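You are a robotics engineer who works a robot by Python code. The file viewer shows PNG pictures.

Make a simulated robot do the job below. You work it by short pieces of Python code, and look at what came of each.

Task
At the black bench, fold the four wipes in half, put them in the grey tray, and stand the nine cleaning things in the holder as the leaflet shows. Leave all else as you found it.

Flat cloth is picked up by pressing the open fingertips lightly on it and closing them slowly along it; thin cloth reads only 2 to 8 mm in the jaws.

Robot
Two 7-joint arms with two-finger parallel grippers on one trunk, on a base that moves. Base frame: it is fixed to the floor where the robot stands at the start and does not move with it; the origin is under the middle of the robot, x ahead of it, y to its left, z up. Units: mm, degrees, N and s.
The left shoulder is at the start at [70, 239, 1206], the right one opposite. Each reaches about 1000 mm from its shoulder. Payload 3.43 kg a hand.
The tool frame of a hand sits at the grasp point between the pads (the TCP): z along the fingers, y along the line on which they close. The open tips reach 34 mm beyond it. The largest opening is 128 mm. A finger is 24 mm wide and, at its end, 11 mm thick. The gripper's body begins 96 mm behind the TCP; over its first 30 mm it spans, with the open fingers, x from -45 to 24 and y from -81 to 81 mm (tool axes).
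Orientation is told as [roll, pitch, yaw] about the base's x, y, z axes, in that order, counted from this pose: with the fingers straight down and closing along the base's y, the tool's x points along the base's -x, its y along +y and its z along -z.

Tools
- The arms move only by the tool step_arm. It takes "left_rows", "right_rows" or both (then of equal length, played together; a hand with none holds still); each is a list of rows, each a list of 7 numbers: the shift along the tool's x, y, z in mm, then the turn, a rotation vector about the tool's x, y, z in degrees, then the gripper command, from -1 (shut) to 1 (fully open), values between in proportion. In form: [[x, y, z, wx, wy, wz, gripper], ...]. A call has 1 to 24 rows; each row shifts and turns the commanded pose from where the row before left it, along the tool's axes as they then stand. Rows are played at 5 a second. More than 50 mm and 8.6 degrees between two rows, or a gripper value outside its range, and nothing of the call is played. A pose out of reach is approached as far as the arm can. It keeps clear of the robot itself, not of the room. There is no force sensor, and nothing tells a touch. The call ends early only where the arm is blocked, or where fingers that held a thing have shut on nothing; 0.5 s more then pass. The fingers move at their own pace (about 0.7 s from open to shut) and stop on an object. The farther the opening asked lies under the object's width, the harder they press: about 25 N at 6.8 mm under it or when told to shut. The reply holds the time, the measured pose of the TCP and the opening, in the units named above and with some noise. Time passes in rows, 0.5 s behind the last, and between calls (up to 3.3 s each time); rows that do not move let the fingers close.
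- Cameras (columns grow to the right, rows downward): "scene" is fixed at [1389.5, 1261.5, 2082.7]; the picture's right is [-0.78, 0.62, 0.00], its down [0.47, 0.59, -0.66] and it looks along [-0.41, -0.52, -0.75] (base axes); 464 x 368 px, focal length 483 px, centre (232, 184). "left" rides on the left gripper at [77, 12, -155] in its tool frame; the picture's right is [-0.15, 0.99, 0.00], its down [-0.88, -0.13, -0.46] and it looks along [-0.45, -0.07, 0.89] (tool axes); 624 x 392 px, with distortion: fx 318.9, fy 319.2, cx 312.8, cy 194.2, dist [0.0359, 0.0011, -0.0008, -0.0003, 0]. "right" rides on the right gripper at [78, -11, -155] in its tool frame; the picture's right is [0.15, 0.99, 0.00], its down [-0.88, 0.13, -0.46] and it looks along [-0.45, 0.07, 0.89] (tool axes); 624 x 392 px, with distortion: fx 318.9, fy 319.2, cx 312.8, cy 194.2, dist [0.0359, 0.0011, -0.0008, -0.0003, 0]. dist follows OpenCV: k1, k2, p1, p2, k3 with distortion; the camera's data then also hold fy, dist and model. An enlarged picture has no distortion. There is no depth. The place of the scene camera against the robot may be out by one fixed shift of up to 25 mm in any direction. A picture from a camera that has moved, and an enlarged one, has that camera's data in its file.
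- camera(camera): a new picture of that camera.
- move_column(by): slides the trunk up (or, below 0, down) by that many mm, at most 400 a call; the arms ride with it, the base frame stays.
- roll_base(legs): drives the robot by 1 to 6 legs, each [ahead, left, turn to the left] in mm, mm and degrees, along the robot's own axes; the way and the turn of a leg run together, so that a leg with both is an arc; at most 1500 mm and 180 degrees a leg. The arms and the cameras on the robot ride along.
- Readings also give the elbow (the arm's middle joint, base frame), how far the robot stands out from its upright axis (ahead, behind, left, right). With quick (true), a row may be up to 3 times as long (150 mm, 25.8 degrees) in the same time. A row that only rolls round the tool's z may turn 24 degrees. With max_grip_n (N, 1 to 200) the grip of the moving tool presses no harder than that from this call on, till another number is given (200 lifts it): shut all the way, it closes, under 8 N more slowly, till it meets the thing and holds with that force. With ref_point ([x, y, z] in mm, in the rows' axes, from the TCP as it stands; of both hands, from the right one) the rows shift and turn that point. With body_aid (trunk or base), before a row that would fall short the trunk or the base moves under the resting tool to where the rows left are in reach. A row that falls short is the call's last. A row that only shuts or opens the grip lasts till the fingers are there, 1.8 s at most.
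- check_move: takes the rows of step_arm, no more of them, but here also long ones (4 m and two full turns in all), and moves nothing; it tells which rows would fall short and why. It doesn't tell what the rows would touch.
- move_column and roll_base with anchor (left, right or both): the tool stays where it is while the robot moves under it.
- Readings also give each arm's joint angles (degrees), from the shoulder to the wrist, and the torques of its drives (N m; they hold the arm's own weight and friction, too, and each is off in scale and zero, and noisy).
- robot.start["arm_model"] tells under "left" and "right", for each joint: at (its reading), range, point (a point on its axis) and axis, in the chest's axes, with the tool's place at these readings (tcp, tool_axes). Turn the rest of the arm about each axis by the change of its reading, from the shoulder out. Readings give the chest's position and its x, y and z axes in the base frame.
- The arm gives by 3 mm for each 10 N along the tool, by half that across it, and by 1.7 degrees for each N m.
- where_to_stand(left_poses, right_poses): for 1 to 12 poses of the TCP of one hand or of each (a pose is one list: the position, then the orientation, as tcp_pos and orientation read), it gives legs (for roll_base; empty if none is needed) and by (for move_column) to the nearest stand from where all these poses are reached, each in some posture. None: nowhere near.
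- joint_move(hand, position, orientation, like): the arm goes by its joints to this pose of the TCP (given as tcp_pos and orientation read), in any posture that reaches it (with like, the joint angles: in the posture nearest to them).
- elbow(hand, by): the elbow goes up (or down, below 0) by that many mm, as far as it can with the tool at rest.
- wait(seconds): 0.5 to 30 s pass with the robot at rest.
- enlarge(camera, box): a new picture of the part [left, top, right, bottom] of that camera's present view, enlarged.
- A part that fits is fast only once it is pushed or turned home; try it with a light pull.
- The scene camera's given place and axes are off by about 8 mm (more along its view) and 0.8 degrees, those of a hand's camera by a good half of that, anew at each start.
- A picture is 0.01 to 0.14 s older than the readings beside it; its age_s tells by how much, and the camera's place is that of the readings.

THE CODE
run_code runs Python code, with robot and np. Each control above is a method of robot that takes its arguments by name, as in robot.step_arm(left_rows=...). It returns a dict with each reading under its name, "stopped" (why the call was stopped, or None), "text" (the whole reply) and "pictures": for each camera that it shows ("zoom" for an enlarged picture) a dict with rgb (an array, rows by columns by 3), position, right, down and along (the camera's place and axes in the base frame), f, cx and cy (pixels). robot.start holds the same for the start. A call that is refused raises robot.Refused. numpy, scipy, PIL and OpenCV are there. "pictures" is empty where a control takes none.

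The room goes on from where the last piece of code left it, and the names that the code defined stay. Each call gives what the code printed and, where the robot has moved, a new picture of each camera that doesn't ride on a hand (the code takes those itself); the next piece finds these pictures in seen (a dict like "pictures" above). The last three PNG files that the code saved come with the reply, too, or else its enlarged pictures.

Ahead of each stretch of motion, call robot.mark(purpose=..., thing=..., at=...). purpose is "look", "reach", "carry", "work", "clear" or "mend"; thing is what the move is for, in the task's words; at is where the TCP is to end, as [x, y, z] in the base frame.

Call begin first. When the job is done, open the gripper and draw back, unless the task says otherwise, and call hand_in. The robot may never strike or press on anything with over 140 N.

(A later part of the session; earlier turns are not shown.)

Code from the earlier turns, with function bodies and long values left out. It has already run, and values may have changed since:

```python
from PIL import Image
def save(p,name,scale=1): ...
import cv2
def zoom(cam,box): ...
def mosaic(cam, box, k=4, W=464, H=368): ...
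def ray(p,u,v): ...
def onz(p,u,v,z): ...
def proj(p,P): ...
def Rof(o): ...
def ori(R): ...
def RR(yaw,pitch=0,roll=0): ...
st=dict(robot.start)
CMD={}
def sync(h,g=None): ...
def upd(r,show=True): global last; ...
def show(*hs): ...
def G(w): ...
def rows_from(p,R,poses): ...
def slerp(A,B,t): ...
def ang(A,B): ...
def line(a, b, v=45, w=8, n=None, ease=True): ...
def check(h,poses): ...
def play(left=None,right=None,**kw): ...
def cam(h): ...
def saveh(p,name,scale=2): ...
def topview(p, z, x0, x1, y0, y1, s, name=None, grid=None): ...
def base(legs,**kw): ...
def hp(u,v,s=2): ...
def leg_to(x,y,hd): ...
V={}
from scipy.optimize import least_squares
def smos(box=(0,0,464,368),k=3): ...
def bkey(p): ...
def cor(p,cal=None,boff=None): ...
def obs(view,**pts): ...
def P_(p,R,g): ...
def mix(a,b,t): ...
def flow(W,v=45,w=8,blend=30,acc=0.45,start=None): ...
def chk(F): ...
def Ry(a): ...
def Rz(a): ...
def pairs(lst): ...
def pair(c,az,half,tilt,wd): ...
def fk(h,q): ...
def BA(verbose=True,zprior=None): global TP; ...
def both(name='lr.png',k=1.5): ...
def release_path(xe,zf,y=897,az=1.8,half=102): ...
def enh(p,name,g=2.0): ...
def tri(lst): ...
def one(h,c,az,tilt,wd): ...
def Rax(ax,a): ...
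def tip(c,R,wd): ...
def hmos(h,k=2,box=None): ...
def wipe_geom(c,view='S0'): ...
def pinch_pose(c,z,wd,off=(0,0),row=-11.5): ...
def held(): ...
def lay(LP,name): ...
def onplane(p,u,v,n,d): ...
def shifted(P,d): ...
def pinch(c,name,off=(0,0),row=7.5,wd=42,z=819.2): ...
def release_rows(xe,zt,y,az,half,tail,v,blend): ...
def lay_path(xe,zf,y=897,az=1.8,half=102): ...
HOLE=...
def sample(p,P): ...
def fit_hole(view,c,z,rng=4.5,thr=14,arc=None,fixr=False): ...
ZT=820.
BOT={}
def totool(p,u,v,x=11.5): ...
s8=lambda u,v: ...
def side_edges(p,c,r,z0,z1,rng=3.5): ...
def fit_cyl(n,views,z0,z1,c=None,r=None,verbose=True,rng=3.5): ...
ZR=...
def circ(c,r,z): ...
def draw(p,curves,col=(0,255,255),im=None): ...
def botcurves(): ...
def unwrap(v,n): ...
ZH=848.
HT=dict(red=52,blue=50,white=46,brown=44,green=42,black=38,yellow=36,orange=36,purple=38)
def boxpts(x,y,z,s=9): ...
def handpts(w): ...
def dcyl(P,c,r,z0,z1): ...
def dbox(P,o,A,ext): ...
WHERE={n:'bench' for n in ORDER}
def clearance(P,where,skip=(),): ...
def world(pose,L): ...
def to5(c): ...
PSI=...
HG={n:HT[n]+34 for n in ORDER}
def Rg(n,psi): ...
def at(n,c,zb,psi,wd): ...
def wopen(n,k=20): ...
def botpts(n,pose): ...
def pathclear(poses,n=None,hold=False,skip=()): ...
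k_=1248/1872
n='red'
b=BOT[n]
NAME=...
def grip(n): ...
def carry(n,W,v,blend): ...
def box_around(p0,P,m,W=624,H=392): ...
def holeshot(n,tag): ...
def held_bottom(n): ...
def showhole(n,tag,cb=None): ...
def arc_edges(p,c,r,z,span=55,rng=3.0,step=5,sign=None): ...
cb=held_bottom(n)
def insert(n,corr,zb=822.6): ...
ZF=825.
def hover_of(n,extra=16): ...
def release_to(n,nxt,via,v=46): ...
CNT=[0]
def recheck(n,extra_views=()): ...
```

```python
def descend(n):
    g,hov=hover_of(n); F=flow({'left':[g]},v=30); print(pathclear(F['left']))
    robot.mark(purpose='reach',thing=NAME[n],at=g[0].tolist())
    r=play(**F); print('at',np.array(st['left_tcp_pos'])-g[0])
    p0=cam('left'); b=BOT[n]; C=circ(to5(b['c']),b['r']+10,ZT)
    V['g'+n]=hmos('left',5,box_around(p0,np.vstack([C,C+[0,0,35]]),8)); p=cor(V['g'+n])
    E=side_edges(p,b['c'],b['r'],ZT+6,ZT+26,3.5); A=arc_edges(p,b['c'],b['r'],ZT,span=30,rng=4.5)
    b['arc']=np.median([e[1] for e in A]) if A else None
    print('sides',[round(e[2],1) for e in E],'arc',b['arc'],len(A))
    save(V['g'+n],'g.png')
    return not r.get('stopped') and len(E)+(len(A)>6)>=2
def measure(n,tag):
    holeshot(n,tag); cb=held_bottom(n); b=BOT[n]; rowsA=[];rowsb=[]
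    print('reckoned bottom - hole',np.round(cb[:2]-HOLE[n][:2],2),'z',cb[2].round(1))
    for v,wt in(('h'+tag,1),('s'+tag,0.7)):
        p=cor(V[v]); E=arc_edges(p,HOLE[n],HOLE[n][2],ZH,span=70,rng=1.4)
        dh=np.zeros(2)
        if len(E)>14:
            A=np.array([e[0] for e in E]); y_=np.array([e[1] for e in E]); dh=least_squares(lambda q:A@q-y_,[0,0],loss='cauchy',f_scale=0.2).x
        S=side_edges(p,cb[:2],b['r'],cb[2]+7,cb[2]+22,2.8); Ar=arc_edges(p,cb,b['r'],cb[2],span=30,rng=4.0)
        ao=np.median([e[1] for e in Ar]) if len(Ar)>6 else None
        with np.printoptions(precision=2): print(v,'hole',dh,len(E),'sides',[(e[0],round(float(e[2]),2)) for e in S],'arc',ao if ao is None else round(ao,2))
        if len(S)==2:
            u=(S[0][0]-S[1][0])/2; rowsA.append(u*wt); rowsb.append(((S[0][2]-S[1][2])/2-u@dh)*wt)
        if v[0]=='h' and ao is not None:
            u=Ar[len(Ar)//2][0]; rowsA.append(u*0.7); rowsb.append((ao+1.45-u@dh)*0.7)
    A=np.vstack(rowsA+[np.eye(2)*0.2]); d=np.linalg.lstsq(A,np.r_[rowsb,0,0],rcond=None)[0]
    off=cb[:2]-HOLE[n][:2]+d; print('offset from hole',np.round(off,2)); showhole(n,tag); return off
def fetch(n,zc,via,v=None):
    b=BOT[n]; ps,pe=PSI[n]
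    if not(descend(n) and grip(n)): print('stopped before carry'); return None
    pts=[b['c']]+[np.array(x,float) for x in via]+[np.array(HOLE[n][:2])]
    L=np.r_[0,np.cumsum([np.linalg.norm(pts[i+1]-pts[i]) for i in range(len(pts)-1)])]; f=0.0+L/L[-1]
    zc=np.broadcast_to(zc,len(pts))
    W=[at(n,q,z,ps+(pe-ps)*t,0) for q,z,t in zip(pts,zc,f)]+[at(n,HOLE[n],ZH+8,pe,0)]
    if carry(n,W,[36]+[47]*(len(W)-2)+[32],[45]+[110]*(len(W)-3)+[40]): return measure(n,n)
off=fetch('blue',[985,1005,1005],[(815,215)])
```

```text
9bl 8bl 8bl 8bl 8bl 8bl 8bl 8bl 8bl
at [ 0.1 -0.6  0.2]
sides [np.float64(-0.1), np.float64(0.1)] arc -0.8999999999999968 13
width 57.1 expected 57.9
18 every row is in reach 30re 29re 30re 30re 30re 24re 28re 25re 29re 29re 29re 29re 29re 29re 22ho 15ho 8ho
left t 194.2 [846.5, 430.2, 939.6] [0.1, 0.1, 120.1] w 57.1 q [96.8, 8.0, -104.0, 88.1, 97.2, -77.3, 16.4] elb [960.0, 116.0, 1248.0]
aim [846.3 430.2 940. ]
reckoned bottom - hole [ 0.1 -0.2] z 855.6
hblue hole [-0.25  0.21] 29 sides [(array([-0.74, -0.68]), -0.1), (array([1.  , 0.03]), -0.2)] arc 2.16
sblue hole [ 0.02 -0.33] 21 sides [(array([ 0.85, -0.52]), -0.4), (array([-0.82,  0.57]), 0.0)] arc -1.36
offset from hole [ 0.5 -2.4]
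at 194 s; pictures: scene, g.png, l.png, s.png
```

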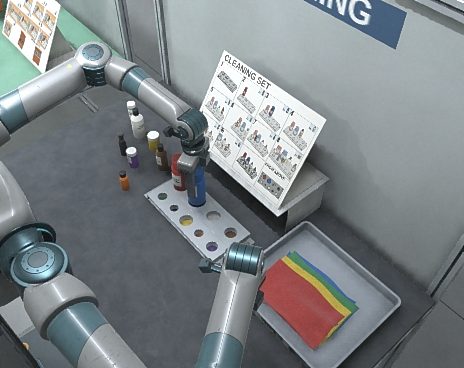

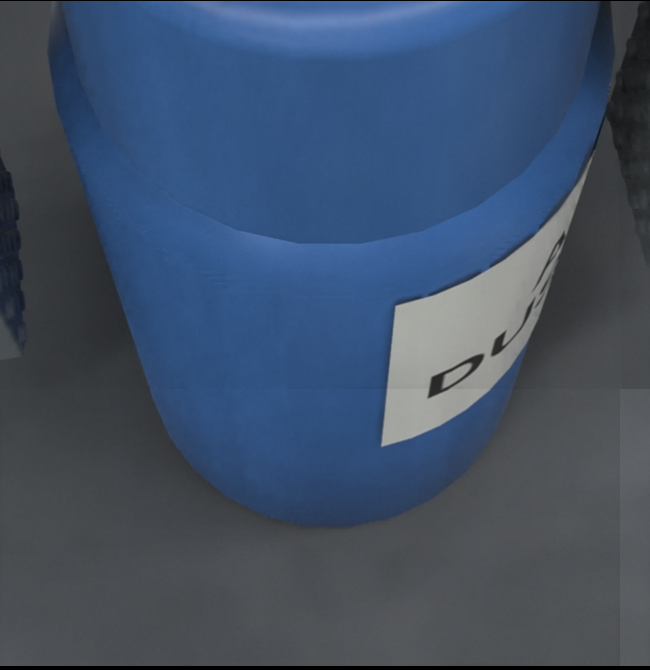

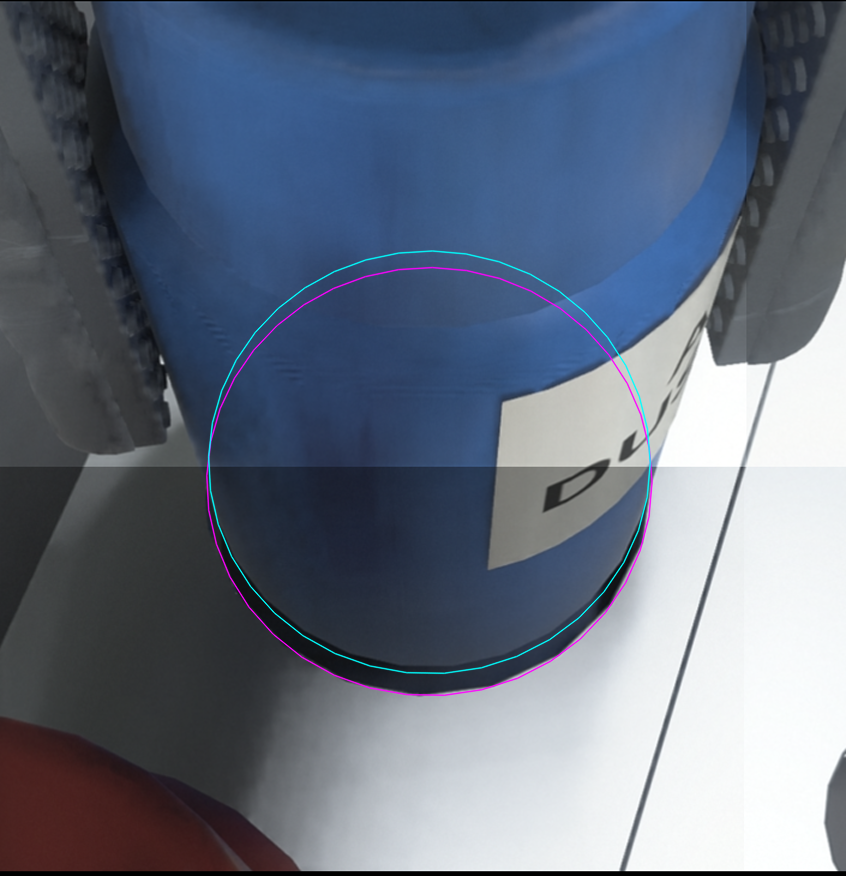

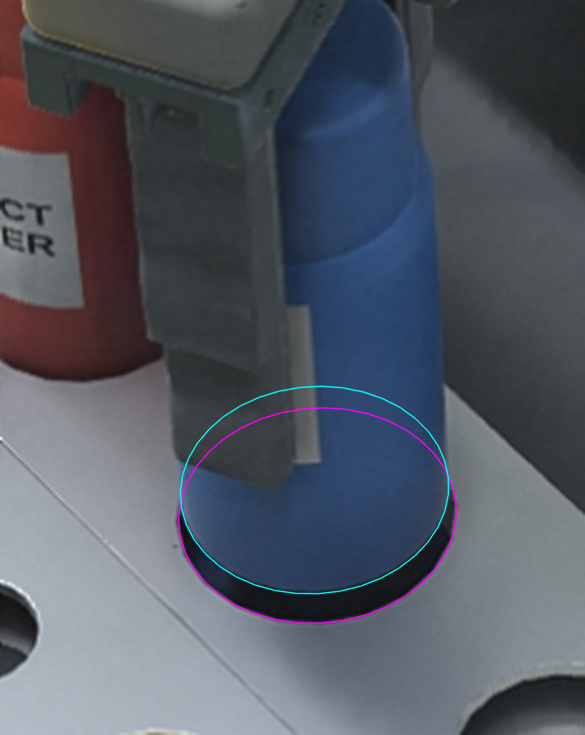

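```python
def measure(n,tag,shoot=True):
    if shoot: holeshot(n,tag)
    cb=held_bottom(n); b=BOT[n]; rowsA=[];rowsb=[]
    print('reckoned bottom - hole',np.round(cb[:2]-HOLE[n][:2],2),'z',cb[2].round(1))
    for v,wt in(('h'+tag,1),('s'+tag,0.7)):
        p=cor(V[v]); E=arc_edges(p,HOLE[n],HOLE[n][2],ZH,span=70,rng=1.2)
        dh=np.zeros(2)
        if len(E)>14:
            A=np.array([e[0] for e in E]); y_=np.array([e[1] for e in E]); dh=least_squares(lambda q:A@q-y_,[0,0],loss='cauchy',f_scale=0.2).x
        S=side_edges(p,cb[:2],b['r'],cb[2]+7,cb[2]+22,2.5); Ar=[(u,o-1.3,t) for u,o,t in arc_edges(p,cb,b['r']-1.3,cb[2],span=30,rng=2.0)]
        ao=np.median([e[1] for e in Ar]) if len(Ar)>6 else None
        with np.printoptions(precision=2): print(v,'hole',dh,len(E),'sides',[(e[0],round(float(e[2]),2)) for e in S],'arc',ao if ao is None else round(ao,2))
        if len(S)==2 and abs(S[0][2]+S[1][2])<1.6:
            u=(S[0][0]-S[1][0])/2; rowsA.append(u*wt); rowsb.append(((S[0][2]-S[1][2])/2-u@dh)*wt)
        if v[0]=='h' and ao is not None:
            u=Ar[len(Ar)//2][0]; rowsA.append(u*0.7); rowsb.append((ao+1.25-u@dh)*0.7)
    A=np.vstack(rowsA+[np.eye(2)*0.3]); d=np.linalg.lstsq(A,np.r_[rowsb,0,0],rcond=None)[0]
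    off=cb[:2]-HOLE[n][:2]+d; print('offset from hole',np.round(off,2)); showhole(n,tag); return off
off=measure('blue','blue',False)
def seat(n,off):
    if np.linalg.norm(off)>2.0: print('offset too large'); return False
    lag=insert(n,-np.array(off),zb=824.2); return lag[2]<3.0 and not last.get('stopped')
if np.linalg.norm(off)<1.2 and seat('blue',off):
    if release_to('blue','white',[P_([840,300,1040],RR(145),G(66))]): recheck('white',['l27','l28'])
```

```text
reckoned bottom - hole [ 0.1 -0.2] z 855.6
hblue hole [-0.25  0.21] 28 sides [(array([-0.74, -0.68]), -0.1), (array([1.  , 0.03]), -0.2)] arc -1.06
sblue hole [0. 0.] 2 sides [(array([ 0.85, -0.52]), -0.4), (array([-0.82,  0.57]), 0.0)] arc -1.38
offset from hole [ 0.2 -0.4]
left t 195.9 [846.6, 429.8, 910.1] [0.1, 0.2, 120.1] w 57.1 q [94.3, 7.8, -105.1, 87.5, 94.8, -75.7, 16.6] elb [959.0, 118.0, 1229.0]
lag [ 0.5 -0.8  1.9] [27.98, 2.14, 9.1, 1.16, 0.14, 0.09, -0.05]
19 every row is in reach 4bl 4bl 4bl 4bl 4bl 4bl 4bl 7bl 23bl 31re 32re 30re 30re 30re 29re 28re 27re 25re 33re 34wh 26wh 23wh 21wh 18wh 17wh 18wh
left t 200.5 [816.5, 23.3, 995.5] [-0.1, -0.1, -157.2] w 66.1 q [105.6, 49.6, -109.9, 92.0, 99.7, -81.6, 60.5] elb [1105.0, -157.0, 1275.0]
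white [815.3  23.9] dia 44.4 hole 46.2 [('lc2', -0.1), ('lc2', -0.1), ('Bc2', 0.4), ('Bc2', 0.1), ('l27', -0.2), ('l27', -0.1), ('l28', 0.0), ('l28', 0.0)]
edges [np.float64(-0.1), np.float64(-0.1), np.float64(0.3), np.float64(0.1)] shift [-0.1  0. ]
in place: True
at 200 s; pictures: scene, l.png, s.png
```

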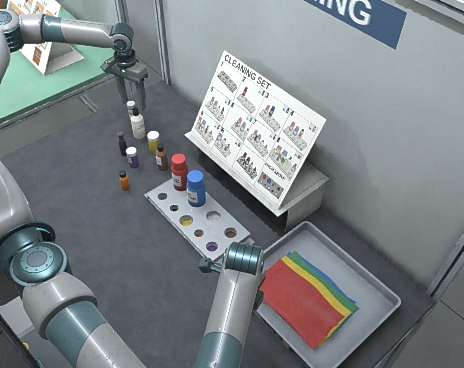

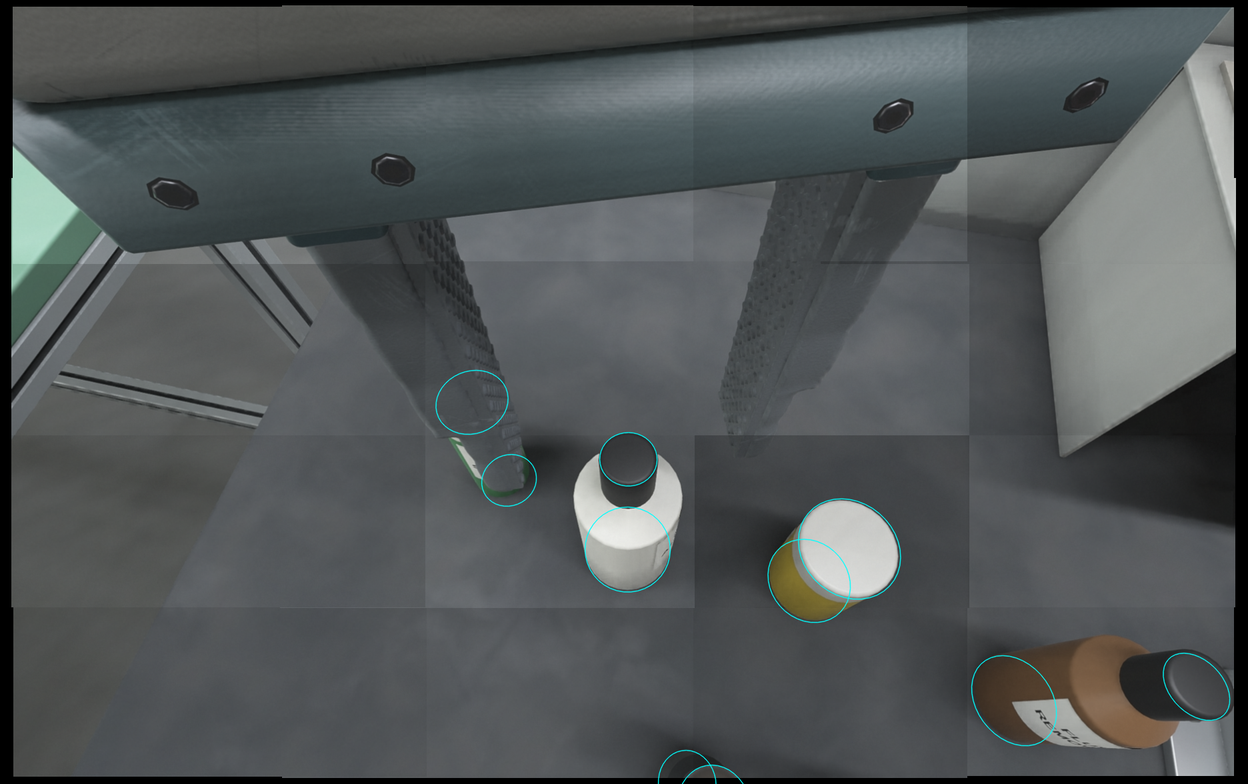

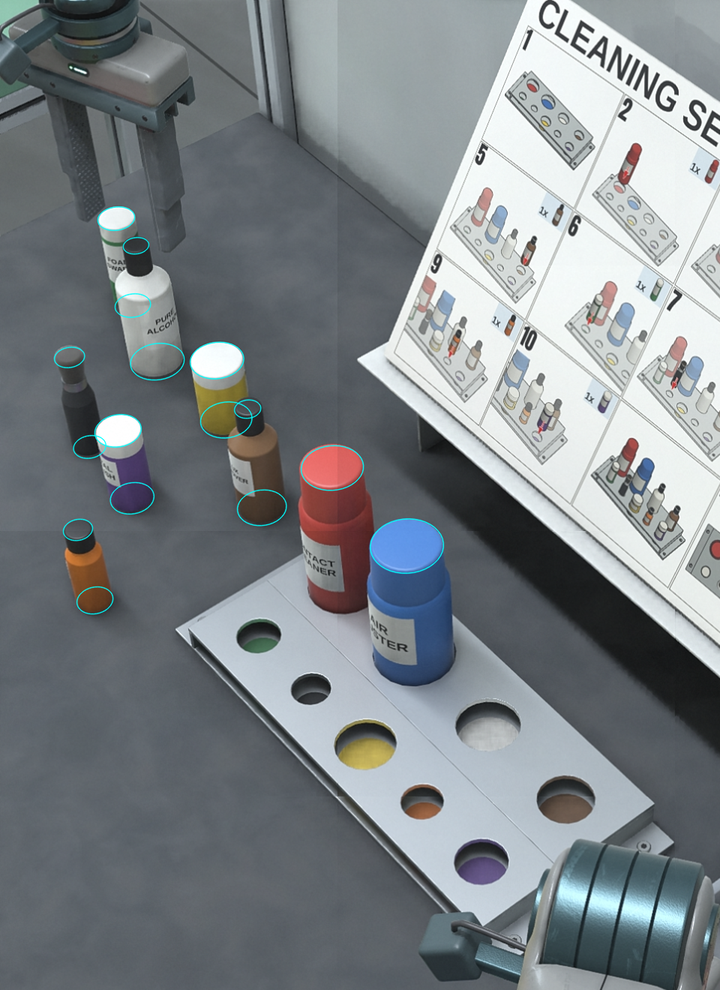

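```python
ZF=825.5
def seat(n,off):
    if np.linalg.norm(off)>2.0: print('offset too large'); return False
    lag=insert(n,-np.array(off),zb=824.8); return lag[2]<2.6 and not last.get('stopped')
off=fetch('white',[975,1003,1000],[(838,270)])
```

```text
10wh 9wh 9wh 9wh 9wh 9wh 9wh 9wh 9wh
at [ 0.5 -0.9  0.1]
sides [np.float64(-0.4), np.float64(0.0)] arc -0.8199999999999967 13
width 42.7 expected 44.5
22 every row is in reach 27gr 29gr 29gr 34gr 39gr 35re 26re 25re 25re 26re 26re 26re 28re 35bl 35bl 35bl 32bl 34bl 29bl 33bl 33bl 33bl 33bl 33bl 33bl 22ho 15ho 8ho
left t 208.4 [844.8, 513.6, 935.7] [0.2, 0.1, 100.0] w 42.7 q [94.8, -2.7, -102.1, 77.3, 97.1, -79.0, -3.4] elb [958.0, 197.0, 1234.0]
aim [843.7 514.3 936. ]
reckoned bottom - hole [ 0.8 -0.9] z 855.7
hwhite hole [-0.15 -0.06] 29 sides [(array([-0.95, -0.31]), -0.2), (array([ 0.97, -0.22]), -0.2)] arc -0.74
swhite hole [0. 0.] 11 sides [(array([ 0.82, -0.57]), 0.6), (array([-0.8,  0.6]), -0.6)] arc -1.78
offset from hole [ 1.1 -1.4]
at 208 s; pictures: scene, g.png, l.png, s.png
```

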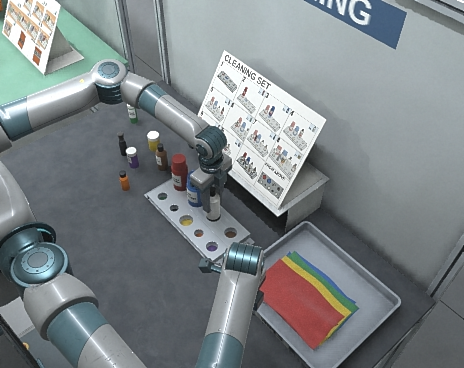

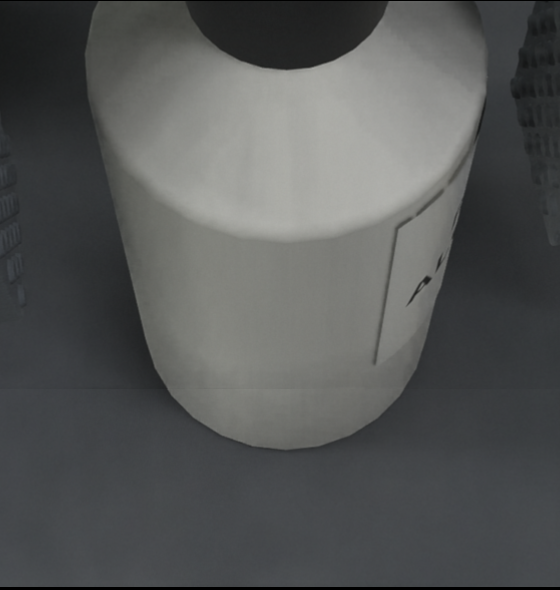

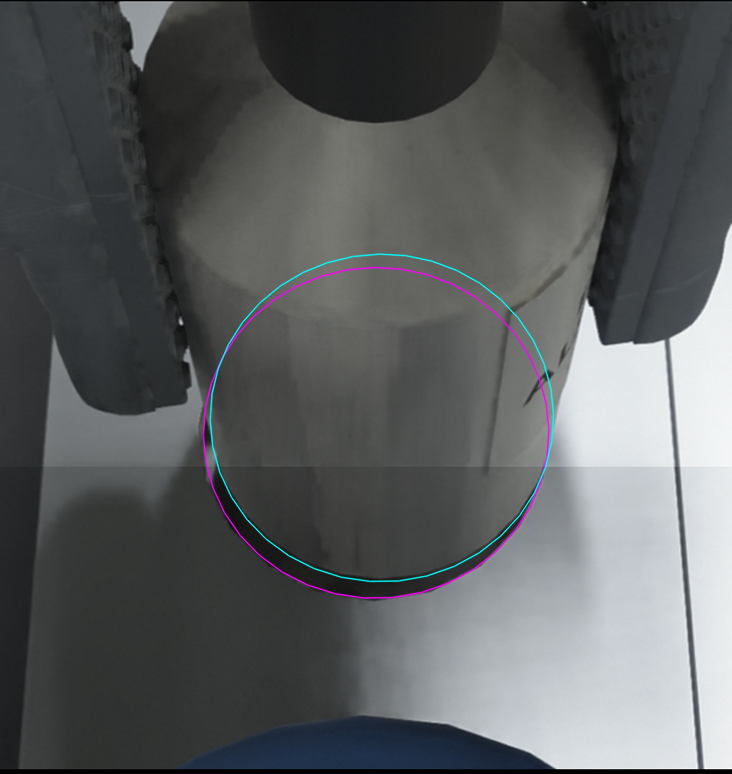

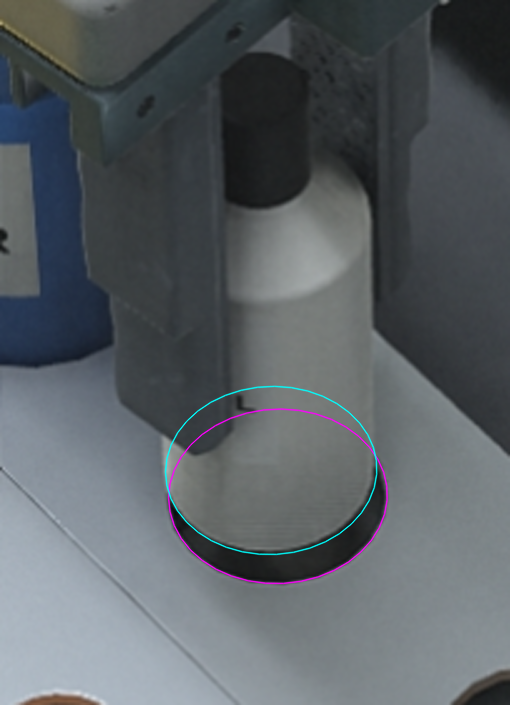

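```python
if seat('white',off):
    if release_to('white','brown',[P_([842,300,1036],RR(100),G(58))]): recheck('brown',['l27','l28'])
```

```text
left t 209.9 [843.2, 514.8, 906.3] [0.2, 0.1, 100.0] w 42.7 q [92.2, -3.2, -103.1, 76.1, 95.0, -77.6, -3.7] elb [958.0, 200.0, 1214.0]
lag [ 0.6 -0.9  1.5] [27.89, 2.37, 8.37, 1.19, 0.15, 0.26, -0.01]
15 every row is in reach 4wh 4wh 4wh 4wh 4wh 4wh 6wh 22wh 38bl 36bl 36bl 36bl 29re 25re 25re 20re 19re 28re 37br 26br 22br 18br
left t 213.9 [840.8, 216.5, 977.7] [0.1, 0.1, 99.9] w 58.7 q [99.3, 34.2, -101.9, 100.6, 96.2, -82.1, -17.0] elb [1025.0, -67.0, 1258.0]
brown [839.  216.9] dia 38.2 hole 40.2 [('lc3', 0.4), ('lc3', -0.5), ('Bc3', 0.1), ('Bc3', -0.3), ('l27', -0.0), ('l27', 0.0), ('l28', -0.0), ('l28', 0.2)]
edges [np.float64(0.7), np.float64(-0.8), np.float64(-0.1), np.float64(-0.2)] shift [-0.3 -0. ]
in place: True
at 214 s; pictures: scene, l.png, s.png
```

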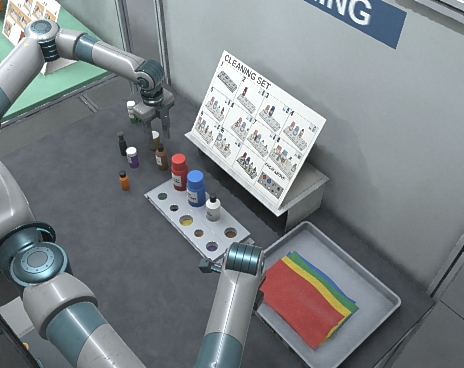

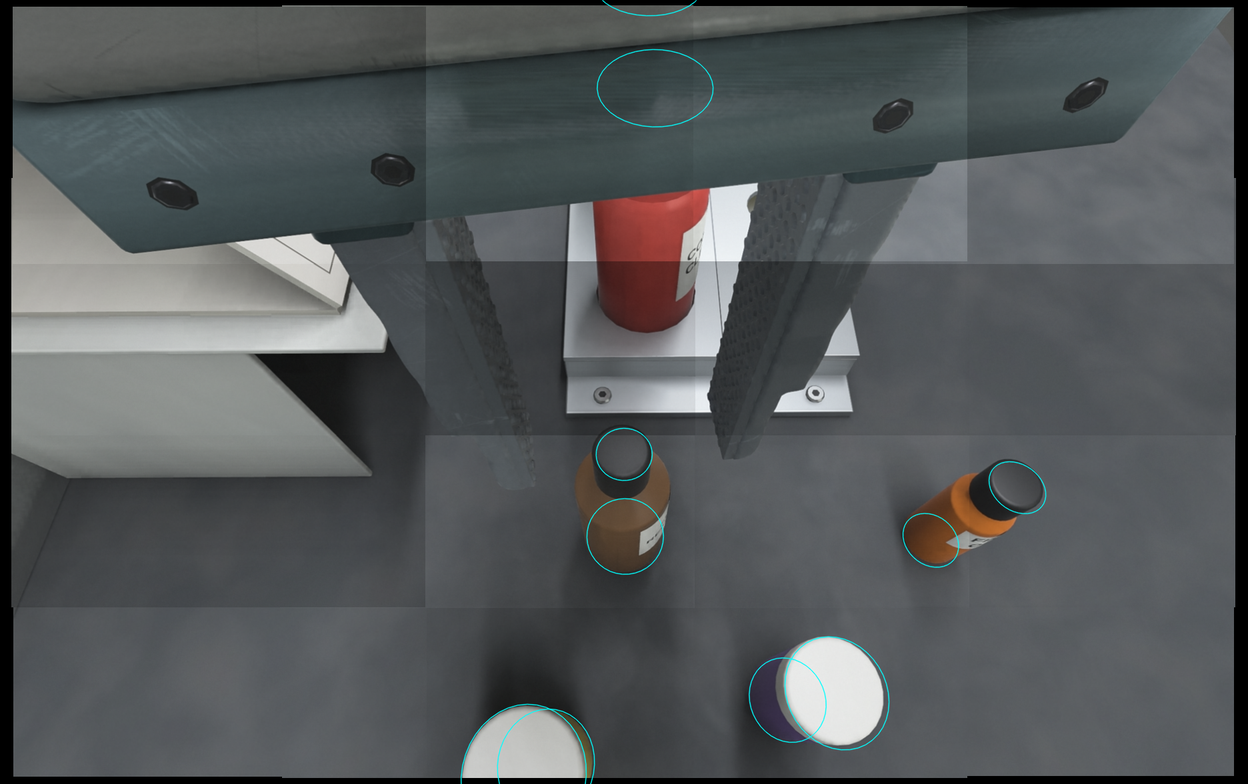

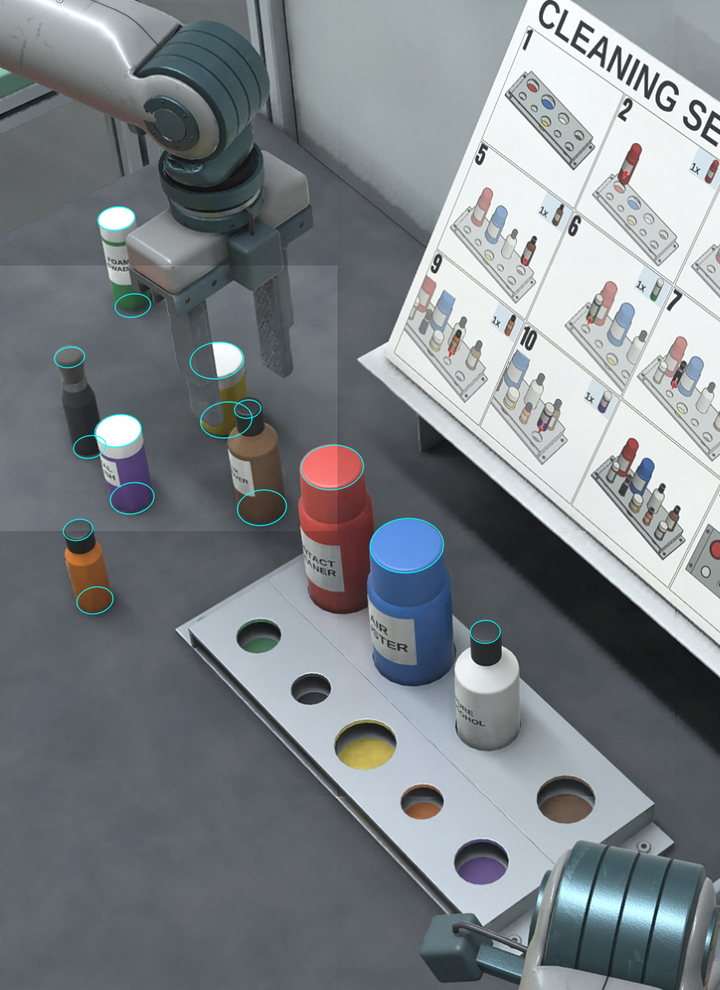

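```python
CMD['left'][0]=CMD['left'][0]+np.array([0.6,-0.8,0])
off=fetch('brown',[1008,1002,985],[(840,430)])
```

```text
8br 8br 8br 8br 8br 8br 8br
at [-0.6 -0.1 -0.4]
sides [np.float64(0.4), np.float64(-0.9)] arc -1.5399999999999974 13
width 36.8 expected 38.2
18 every row is in reach 33re 29re 29re 28re 27re 29re 34bl 33bl 31bl 35bl 39wh 38wh 36wh 36ho 22ho 15ho 8ho
left t 220.8 [841.3, 598.6, 933.2] [-0.1, 0.2, 110.8] w 36.8 q [94.4, -15.4, -103.5, 60.6, 101.0, -79.4, 3.1] elb [976.0, 290.0, 1228.0]
aim [841.4 598.4 934. ]
reckoned bottom - hole [ 0.1 -0. ] z 855.2
hbrown hole [-0.68 -0.09] 29 sides [(array([-0.9 , -0.44]), -0.1), (array([ 1.  , -0.01]), -0.4)] arc -1.38
sbrown hole [-0.36  0.04] 16 sides [(array([-0.76,  0.65]), 0.0)] arc -1.06
offset from hole [0.5 0.2]
at 221 s; pictures: scene, g.png, l.png, s.png
```

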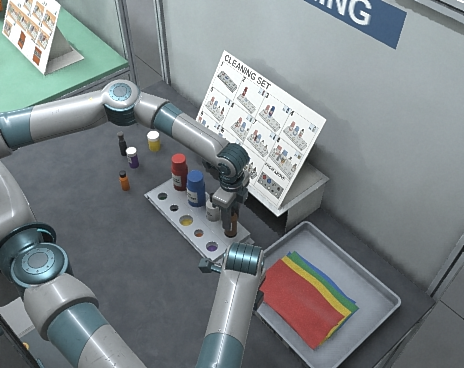

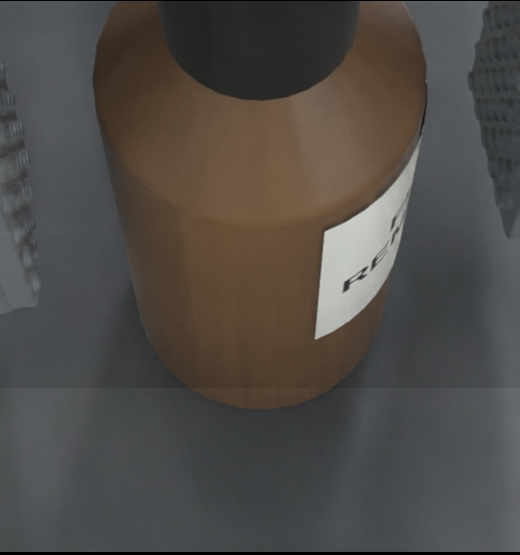

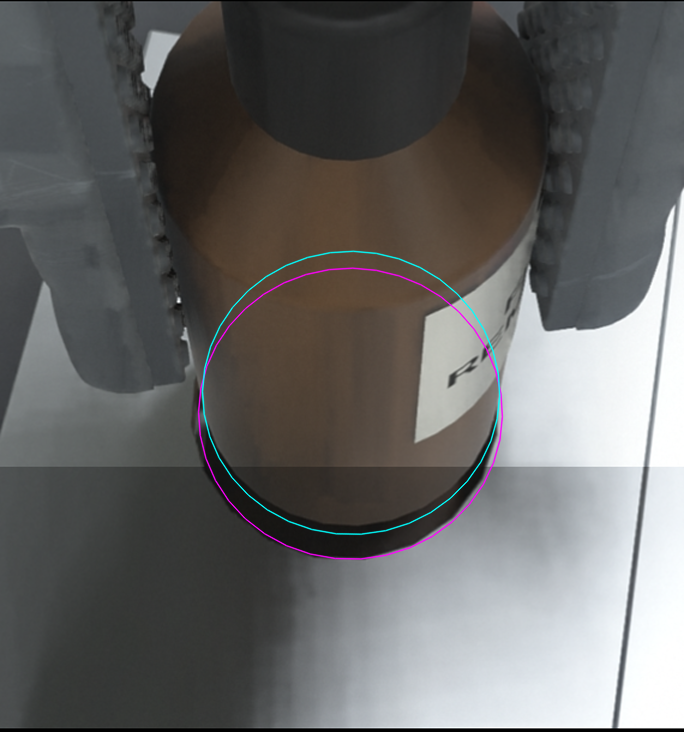

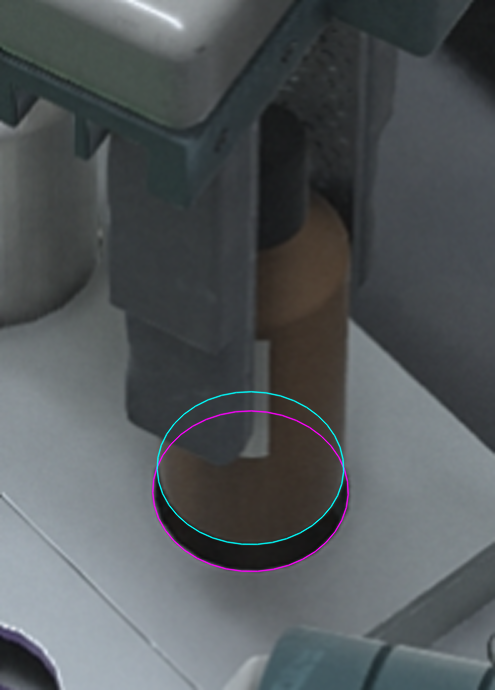

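```python
BOT['green']['rc']=15.5
if seat('brown',off):
    if release_to('brown','green',[P_([836,290,1038],RR(138),G(51))]): recheck('green',['l27','l30'])
```

```text
left t 222.4 [841.4, 598.9, 904.2] [-0.1, 0.3, 110.9] w 36.8 q [91.6, -15.8, -104.5, 59.5, 99.1, -78.1, 2.9] elb [977.0, 293.0, 1208.0]
lag [0.5 0.7 1.4] [26.47, 1.89, 5.76, 0.93, -0.04, 0.41, -0.03]
24 every row is in reach 4br 4br 4br 4br 4br 4br 17br 34br 38bl 38bl 38bl 36re 28re 28re 28re 27re 26re 23re 28re 35gr 26gr 23gr 19gr 17gr 18gr
left t 228.2 [795.0, -47.6, 965.4] [-0.1, -0.1, 169.9] w 51.8 q [101.9, 51.7, -110.0, 82.0, 98.9, -80.3, 16.1] elb [1112.0, -167.0, 1253.0]
green [792.5 -53. ] dia 30.1 hole 32.8 [('lc4', 0.1), ('lc4', 0.1), ('Bc4', 0.2), ('Bc4', -0.2), ('l27', -1.7), ('l27', -1.8), ('l30', 0.3), ('l30', -0.5)]
edges [np.float64(-0.1), np.float64(0.0)] shift [-2.5 -4.5]
in place: False
at 228 s; pictures: scene, l.png, s.png
```

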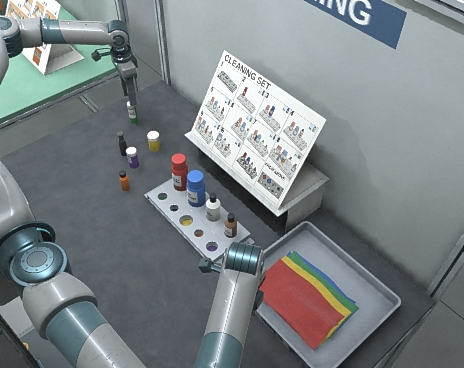

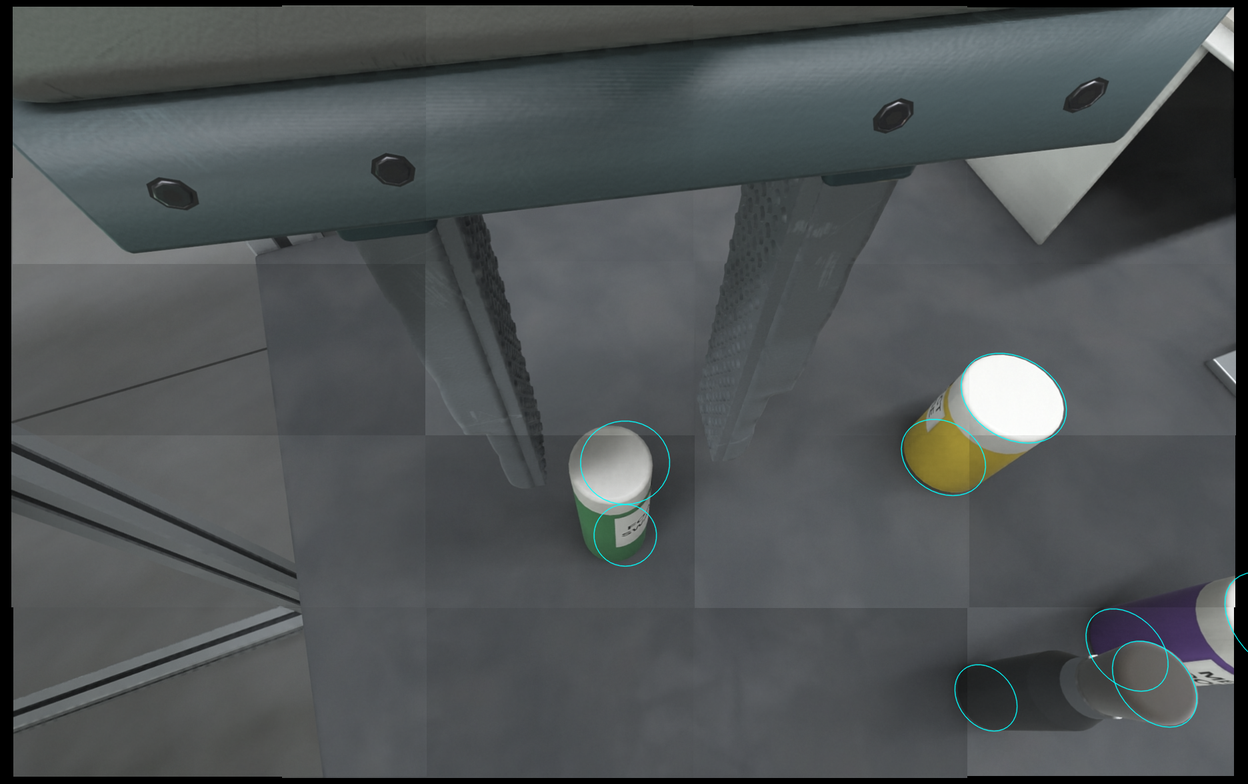

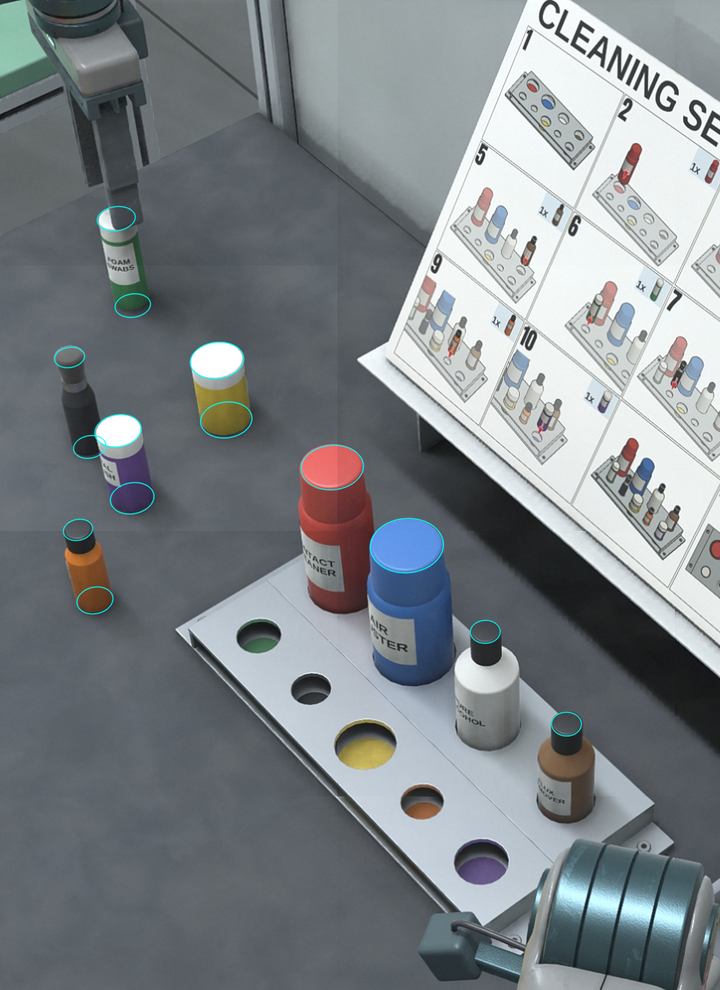

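```python
b=BOT['green']; b['c']=np.array([792.5,-53.]); b['c'],b['r']=fit_cyl('green',['lc4','Bc4','l30'],828,885); b['rc']=15.3
X,e=tri([('lc4',(611/k_,464/k_)),('l27',s8(88,408)),('B0',(130,241))]); print(X,e); b['h']=round(X[2]-ZT)
off=fetch('green',[935,950,940],[(865,150)])
```

```text
green [792.5 -53. ] dia 30.2 hole 32.8 [('lc4', -0.0), ('lc4', 0.1), ('Bc4', 0.2), ('Bc4', -0.6), ('l30', 0.2), ('l30', -0.5)]
[792.1 -52.6 910. ] [array([ 0.3, -2.4]), array([-4.6, -1.2]), array([0.1, 2.2])]
10gr 6gr 6gr 7gr 8gr 8gr 9gr
at [-1.5 -0.1  0.4]
sides [np.float64(-0.1), np.float64(-0.1)] arc -0.8199999999999967 13
width 29.0 expected 30.6
16 every row is in reach 36re 30re 25re 25re 22re 22re 21ho 14ho 8ho
left t 240.9 [924.8, 346.0, 931.7] [0.0, -0.1, 133.7] w 29.0 q [99.5, 20.7, -107.7, 110.9, 93.2, -73.4, 39.9] elb [983.0, 23.0, 1263.0]
aim [925.2 346.3 932. ]
reckoned bottom - hole [-0.5 -0.2] z 855.7
hgreen hole [-0.17  0.53] 29 sides [(array([-0.69, -0.72]), -0.1), (array([0.9 , 0.43]), 0.1)] arc -0.1
sgreen hole [0. 0.] 6 sides [(array([ 0.9 , -0.44]), 0.7), (array([-0.89,  0.46]), -1.6)] arc -2.9
offset from hole [ 0.2 -1.4]
at 241 s; pictures: scene, g.png, l.png, s.png
```

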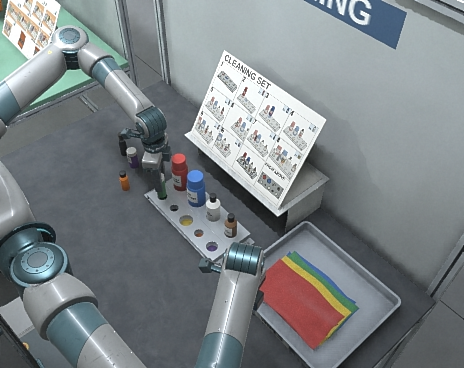

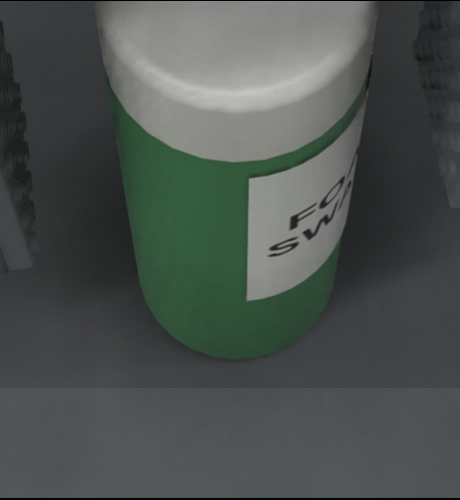

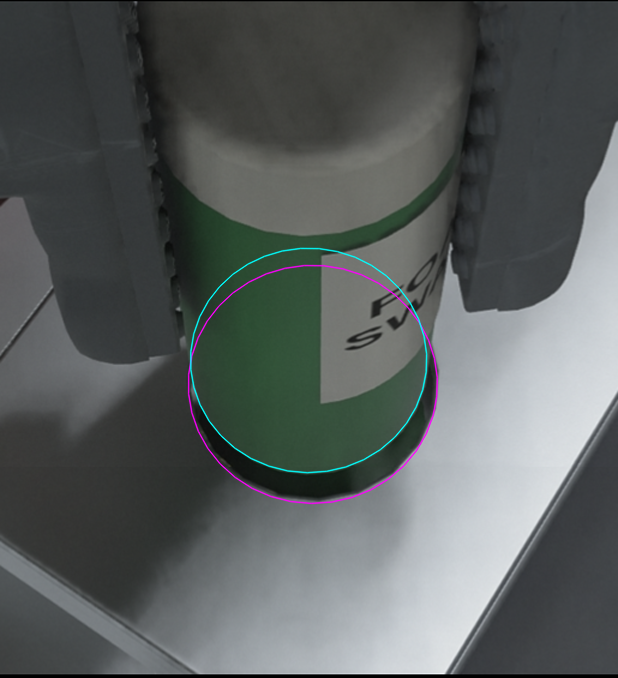

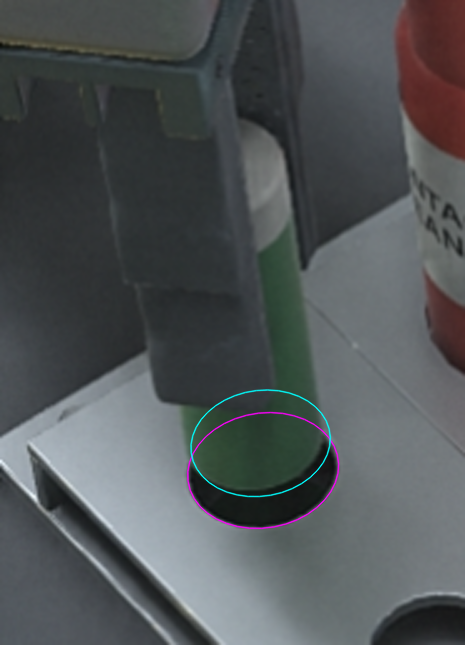

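```python
HT['black']=33; HG['black']=67
if seat('green',off):
    if release_to('green','black',[P_([920,240,990],RR(130),G(44))]): recheck('black',['l27','l28','lc4'])
```

```text
left t 242.7 [924.3, 347.5, 901.7] [0.0, -0.1, 133.7] w 29.0 q [96.7, 20.1, -109.0, 110.0, 90.1, -72.0, 40.5] elb [979.0, 28.0, 1242.0]
lag [-0.7 -0.2  0.9] [25.48, 1.31, 7.86, 2.04, 0.04, 0.35, -0.06]
13 every row is in reach 3gr 3gr 3gr 3gr 3gr 18gr 23re 33re 28bl 21bl 18bl 17bl 18bl
left t 246.7 [910.5, 76.0, 967.9] [0.1, 0.0, 121.8] w 45.0 q [104.9, 54.3, -110.0, 113.8, 94.6, -79.3, -2.8] elb [1129.0, -179.0, 1265.0]
black [910.4  75.5] dia 25.6 hole 28.6 [('lc5', 0.0), ('lc5', -0.2), ('Bc5', 0.0), ('Bc5', -0.5), ('l27', 0.0), ('l27', -0.0), ('l28', 0.0), ('l28', 0.3), ('lc4', 0.2), ('lc4', -0.0)]
edges [np.float64(0.1), np.float64(-0.5), np.float64(-0.2), np.float64(-0.3)] shift [-0.2 -0. ]
in place: True
at 247 s; pictures: scene, l.png, s.png
```

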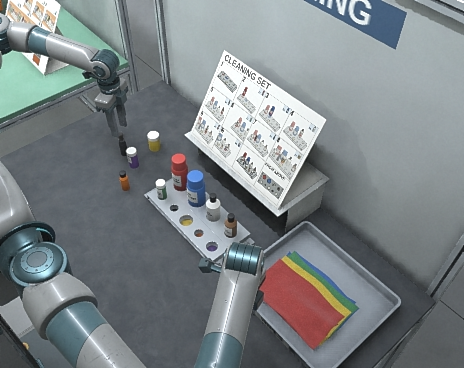

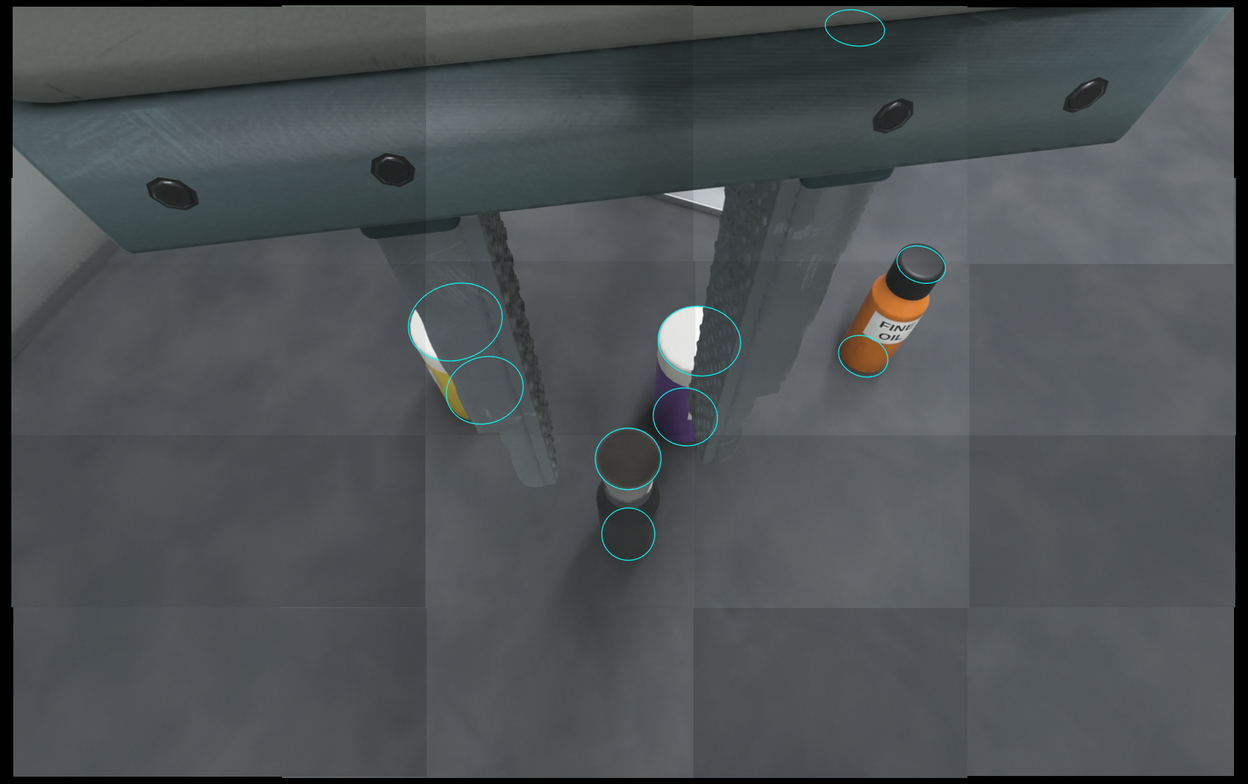

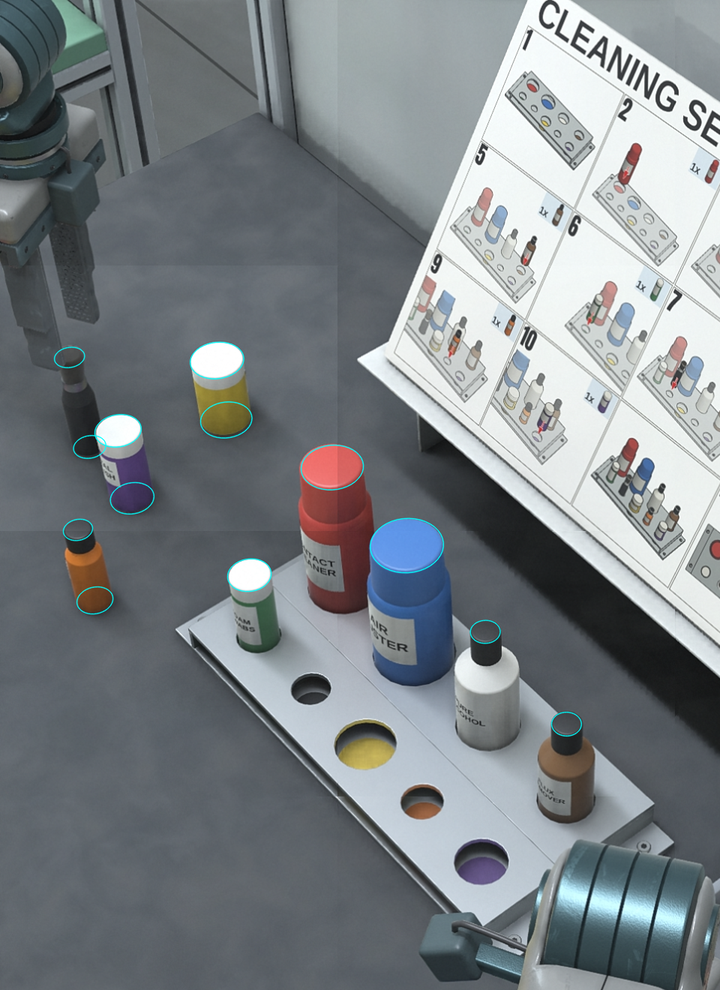

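```python
CMD['left'][0]=CMD['left'][0]+np.array([-0.6,0.1,0])
off=fetch('black',[940,946,946],[(925,240)])
```

```text
10bl 8bl 8bl 8bl 8bl 8bl 8bl 8bl 8bl
at [-0.1 -0.5  0.3]
sides [np.float64(0.0), np.float64(0.2)] arc -0.8199999999999967 13
width 24.6 expected 25.7
14 every row is in reach 30pu 30pu 30pu 37pu 39pu 37pu 35gr 30gr 24re 27re 25gr 30bl 28bl 25bl 24bl 22ho 15ho 8ho
left t 252.4 [923.0, 410.7, 923.0] [-0.1, 0.0, 124.8] w 24.6 q [98.3, 12.0, -107.3, 104.9, 94.0, -72.8, 33.7] elb [966.0, 86.0, 1258.0]
aim [923.  410.5 923. ]
reckoned bottom - hole [0.1 0.3] z 856.0
hblack hole [-0.07  0.49] 29 sides [(array([-0.82, -0.58]), -0.6), (array([0.95, 0.3 ]), 0.2)] arc -1.3
sblack hole [0. 0.] 3 sides [(array([-0.87,  0.49]), 0.0)] arc -1.14
offset from hole [0.4 0.1]
at 252 s; pictures: scene, g.png, l.png, s.png
```

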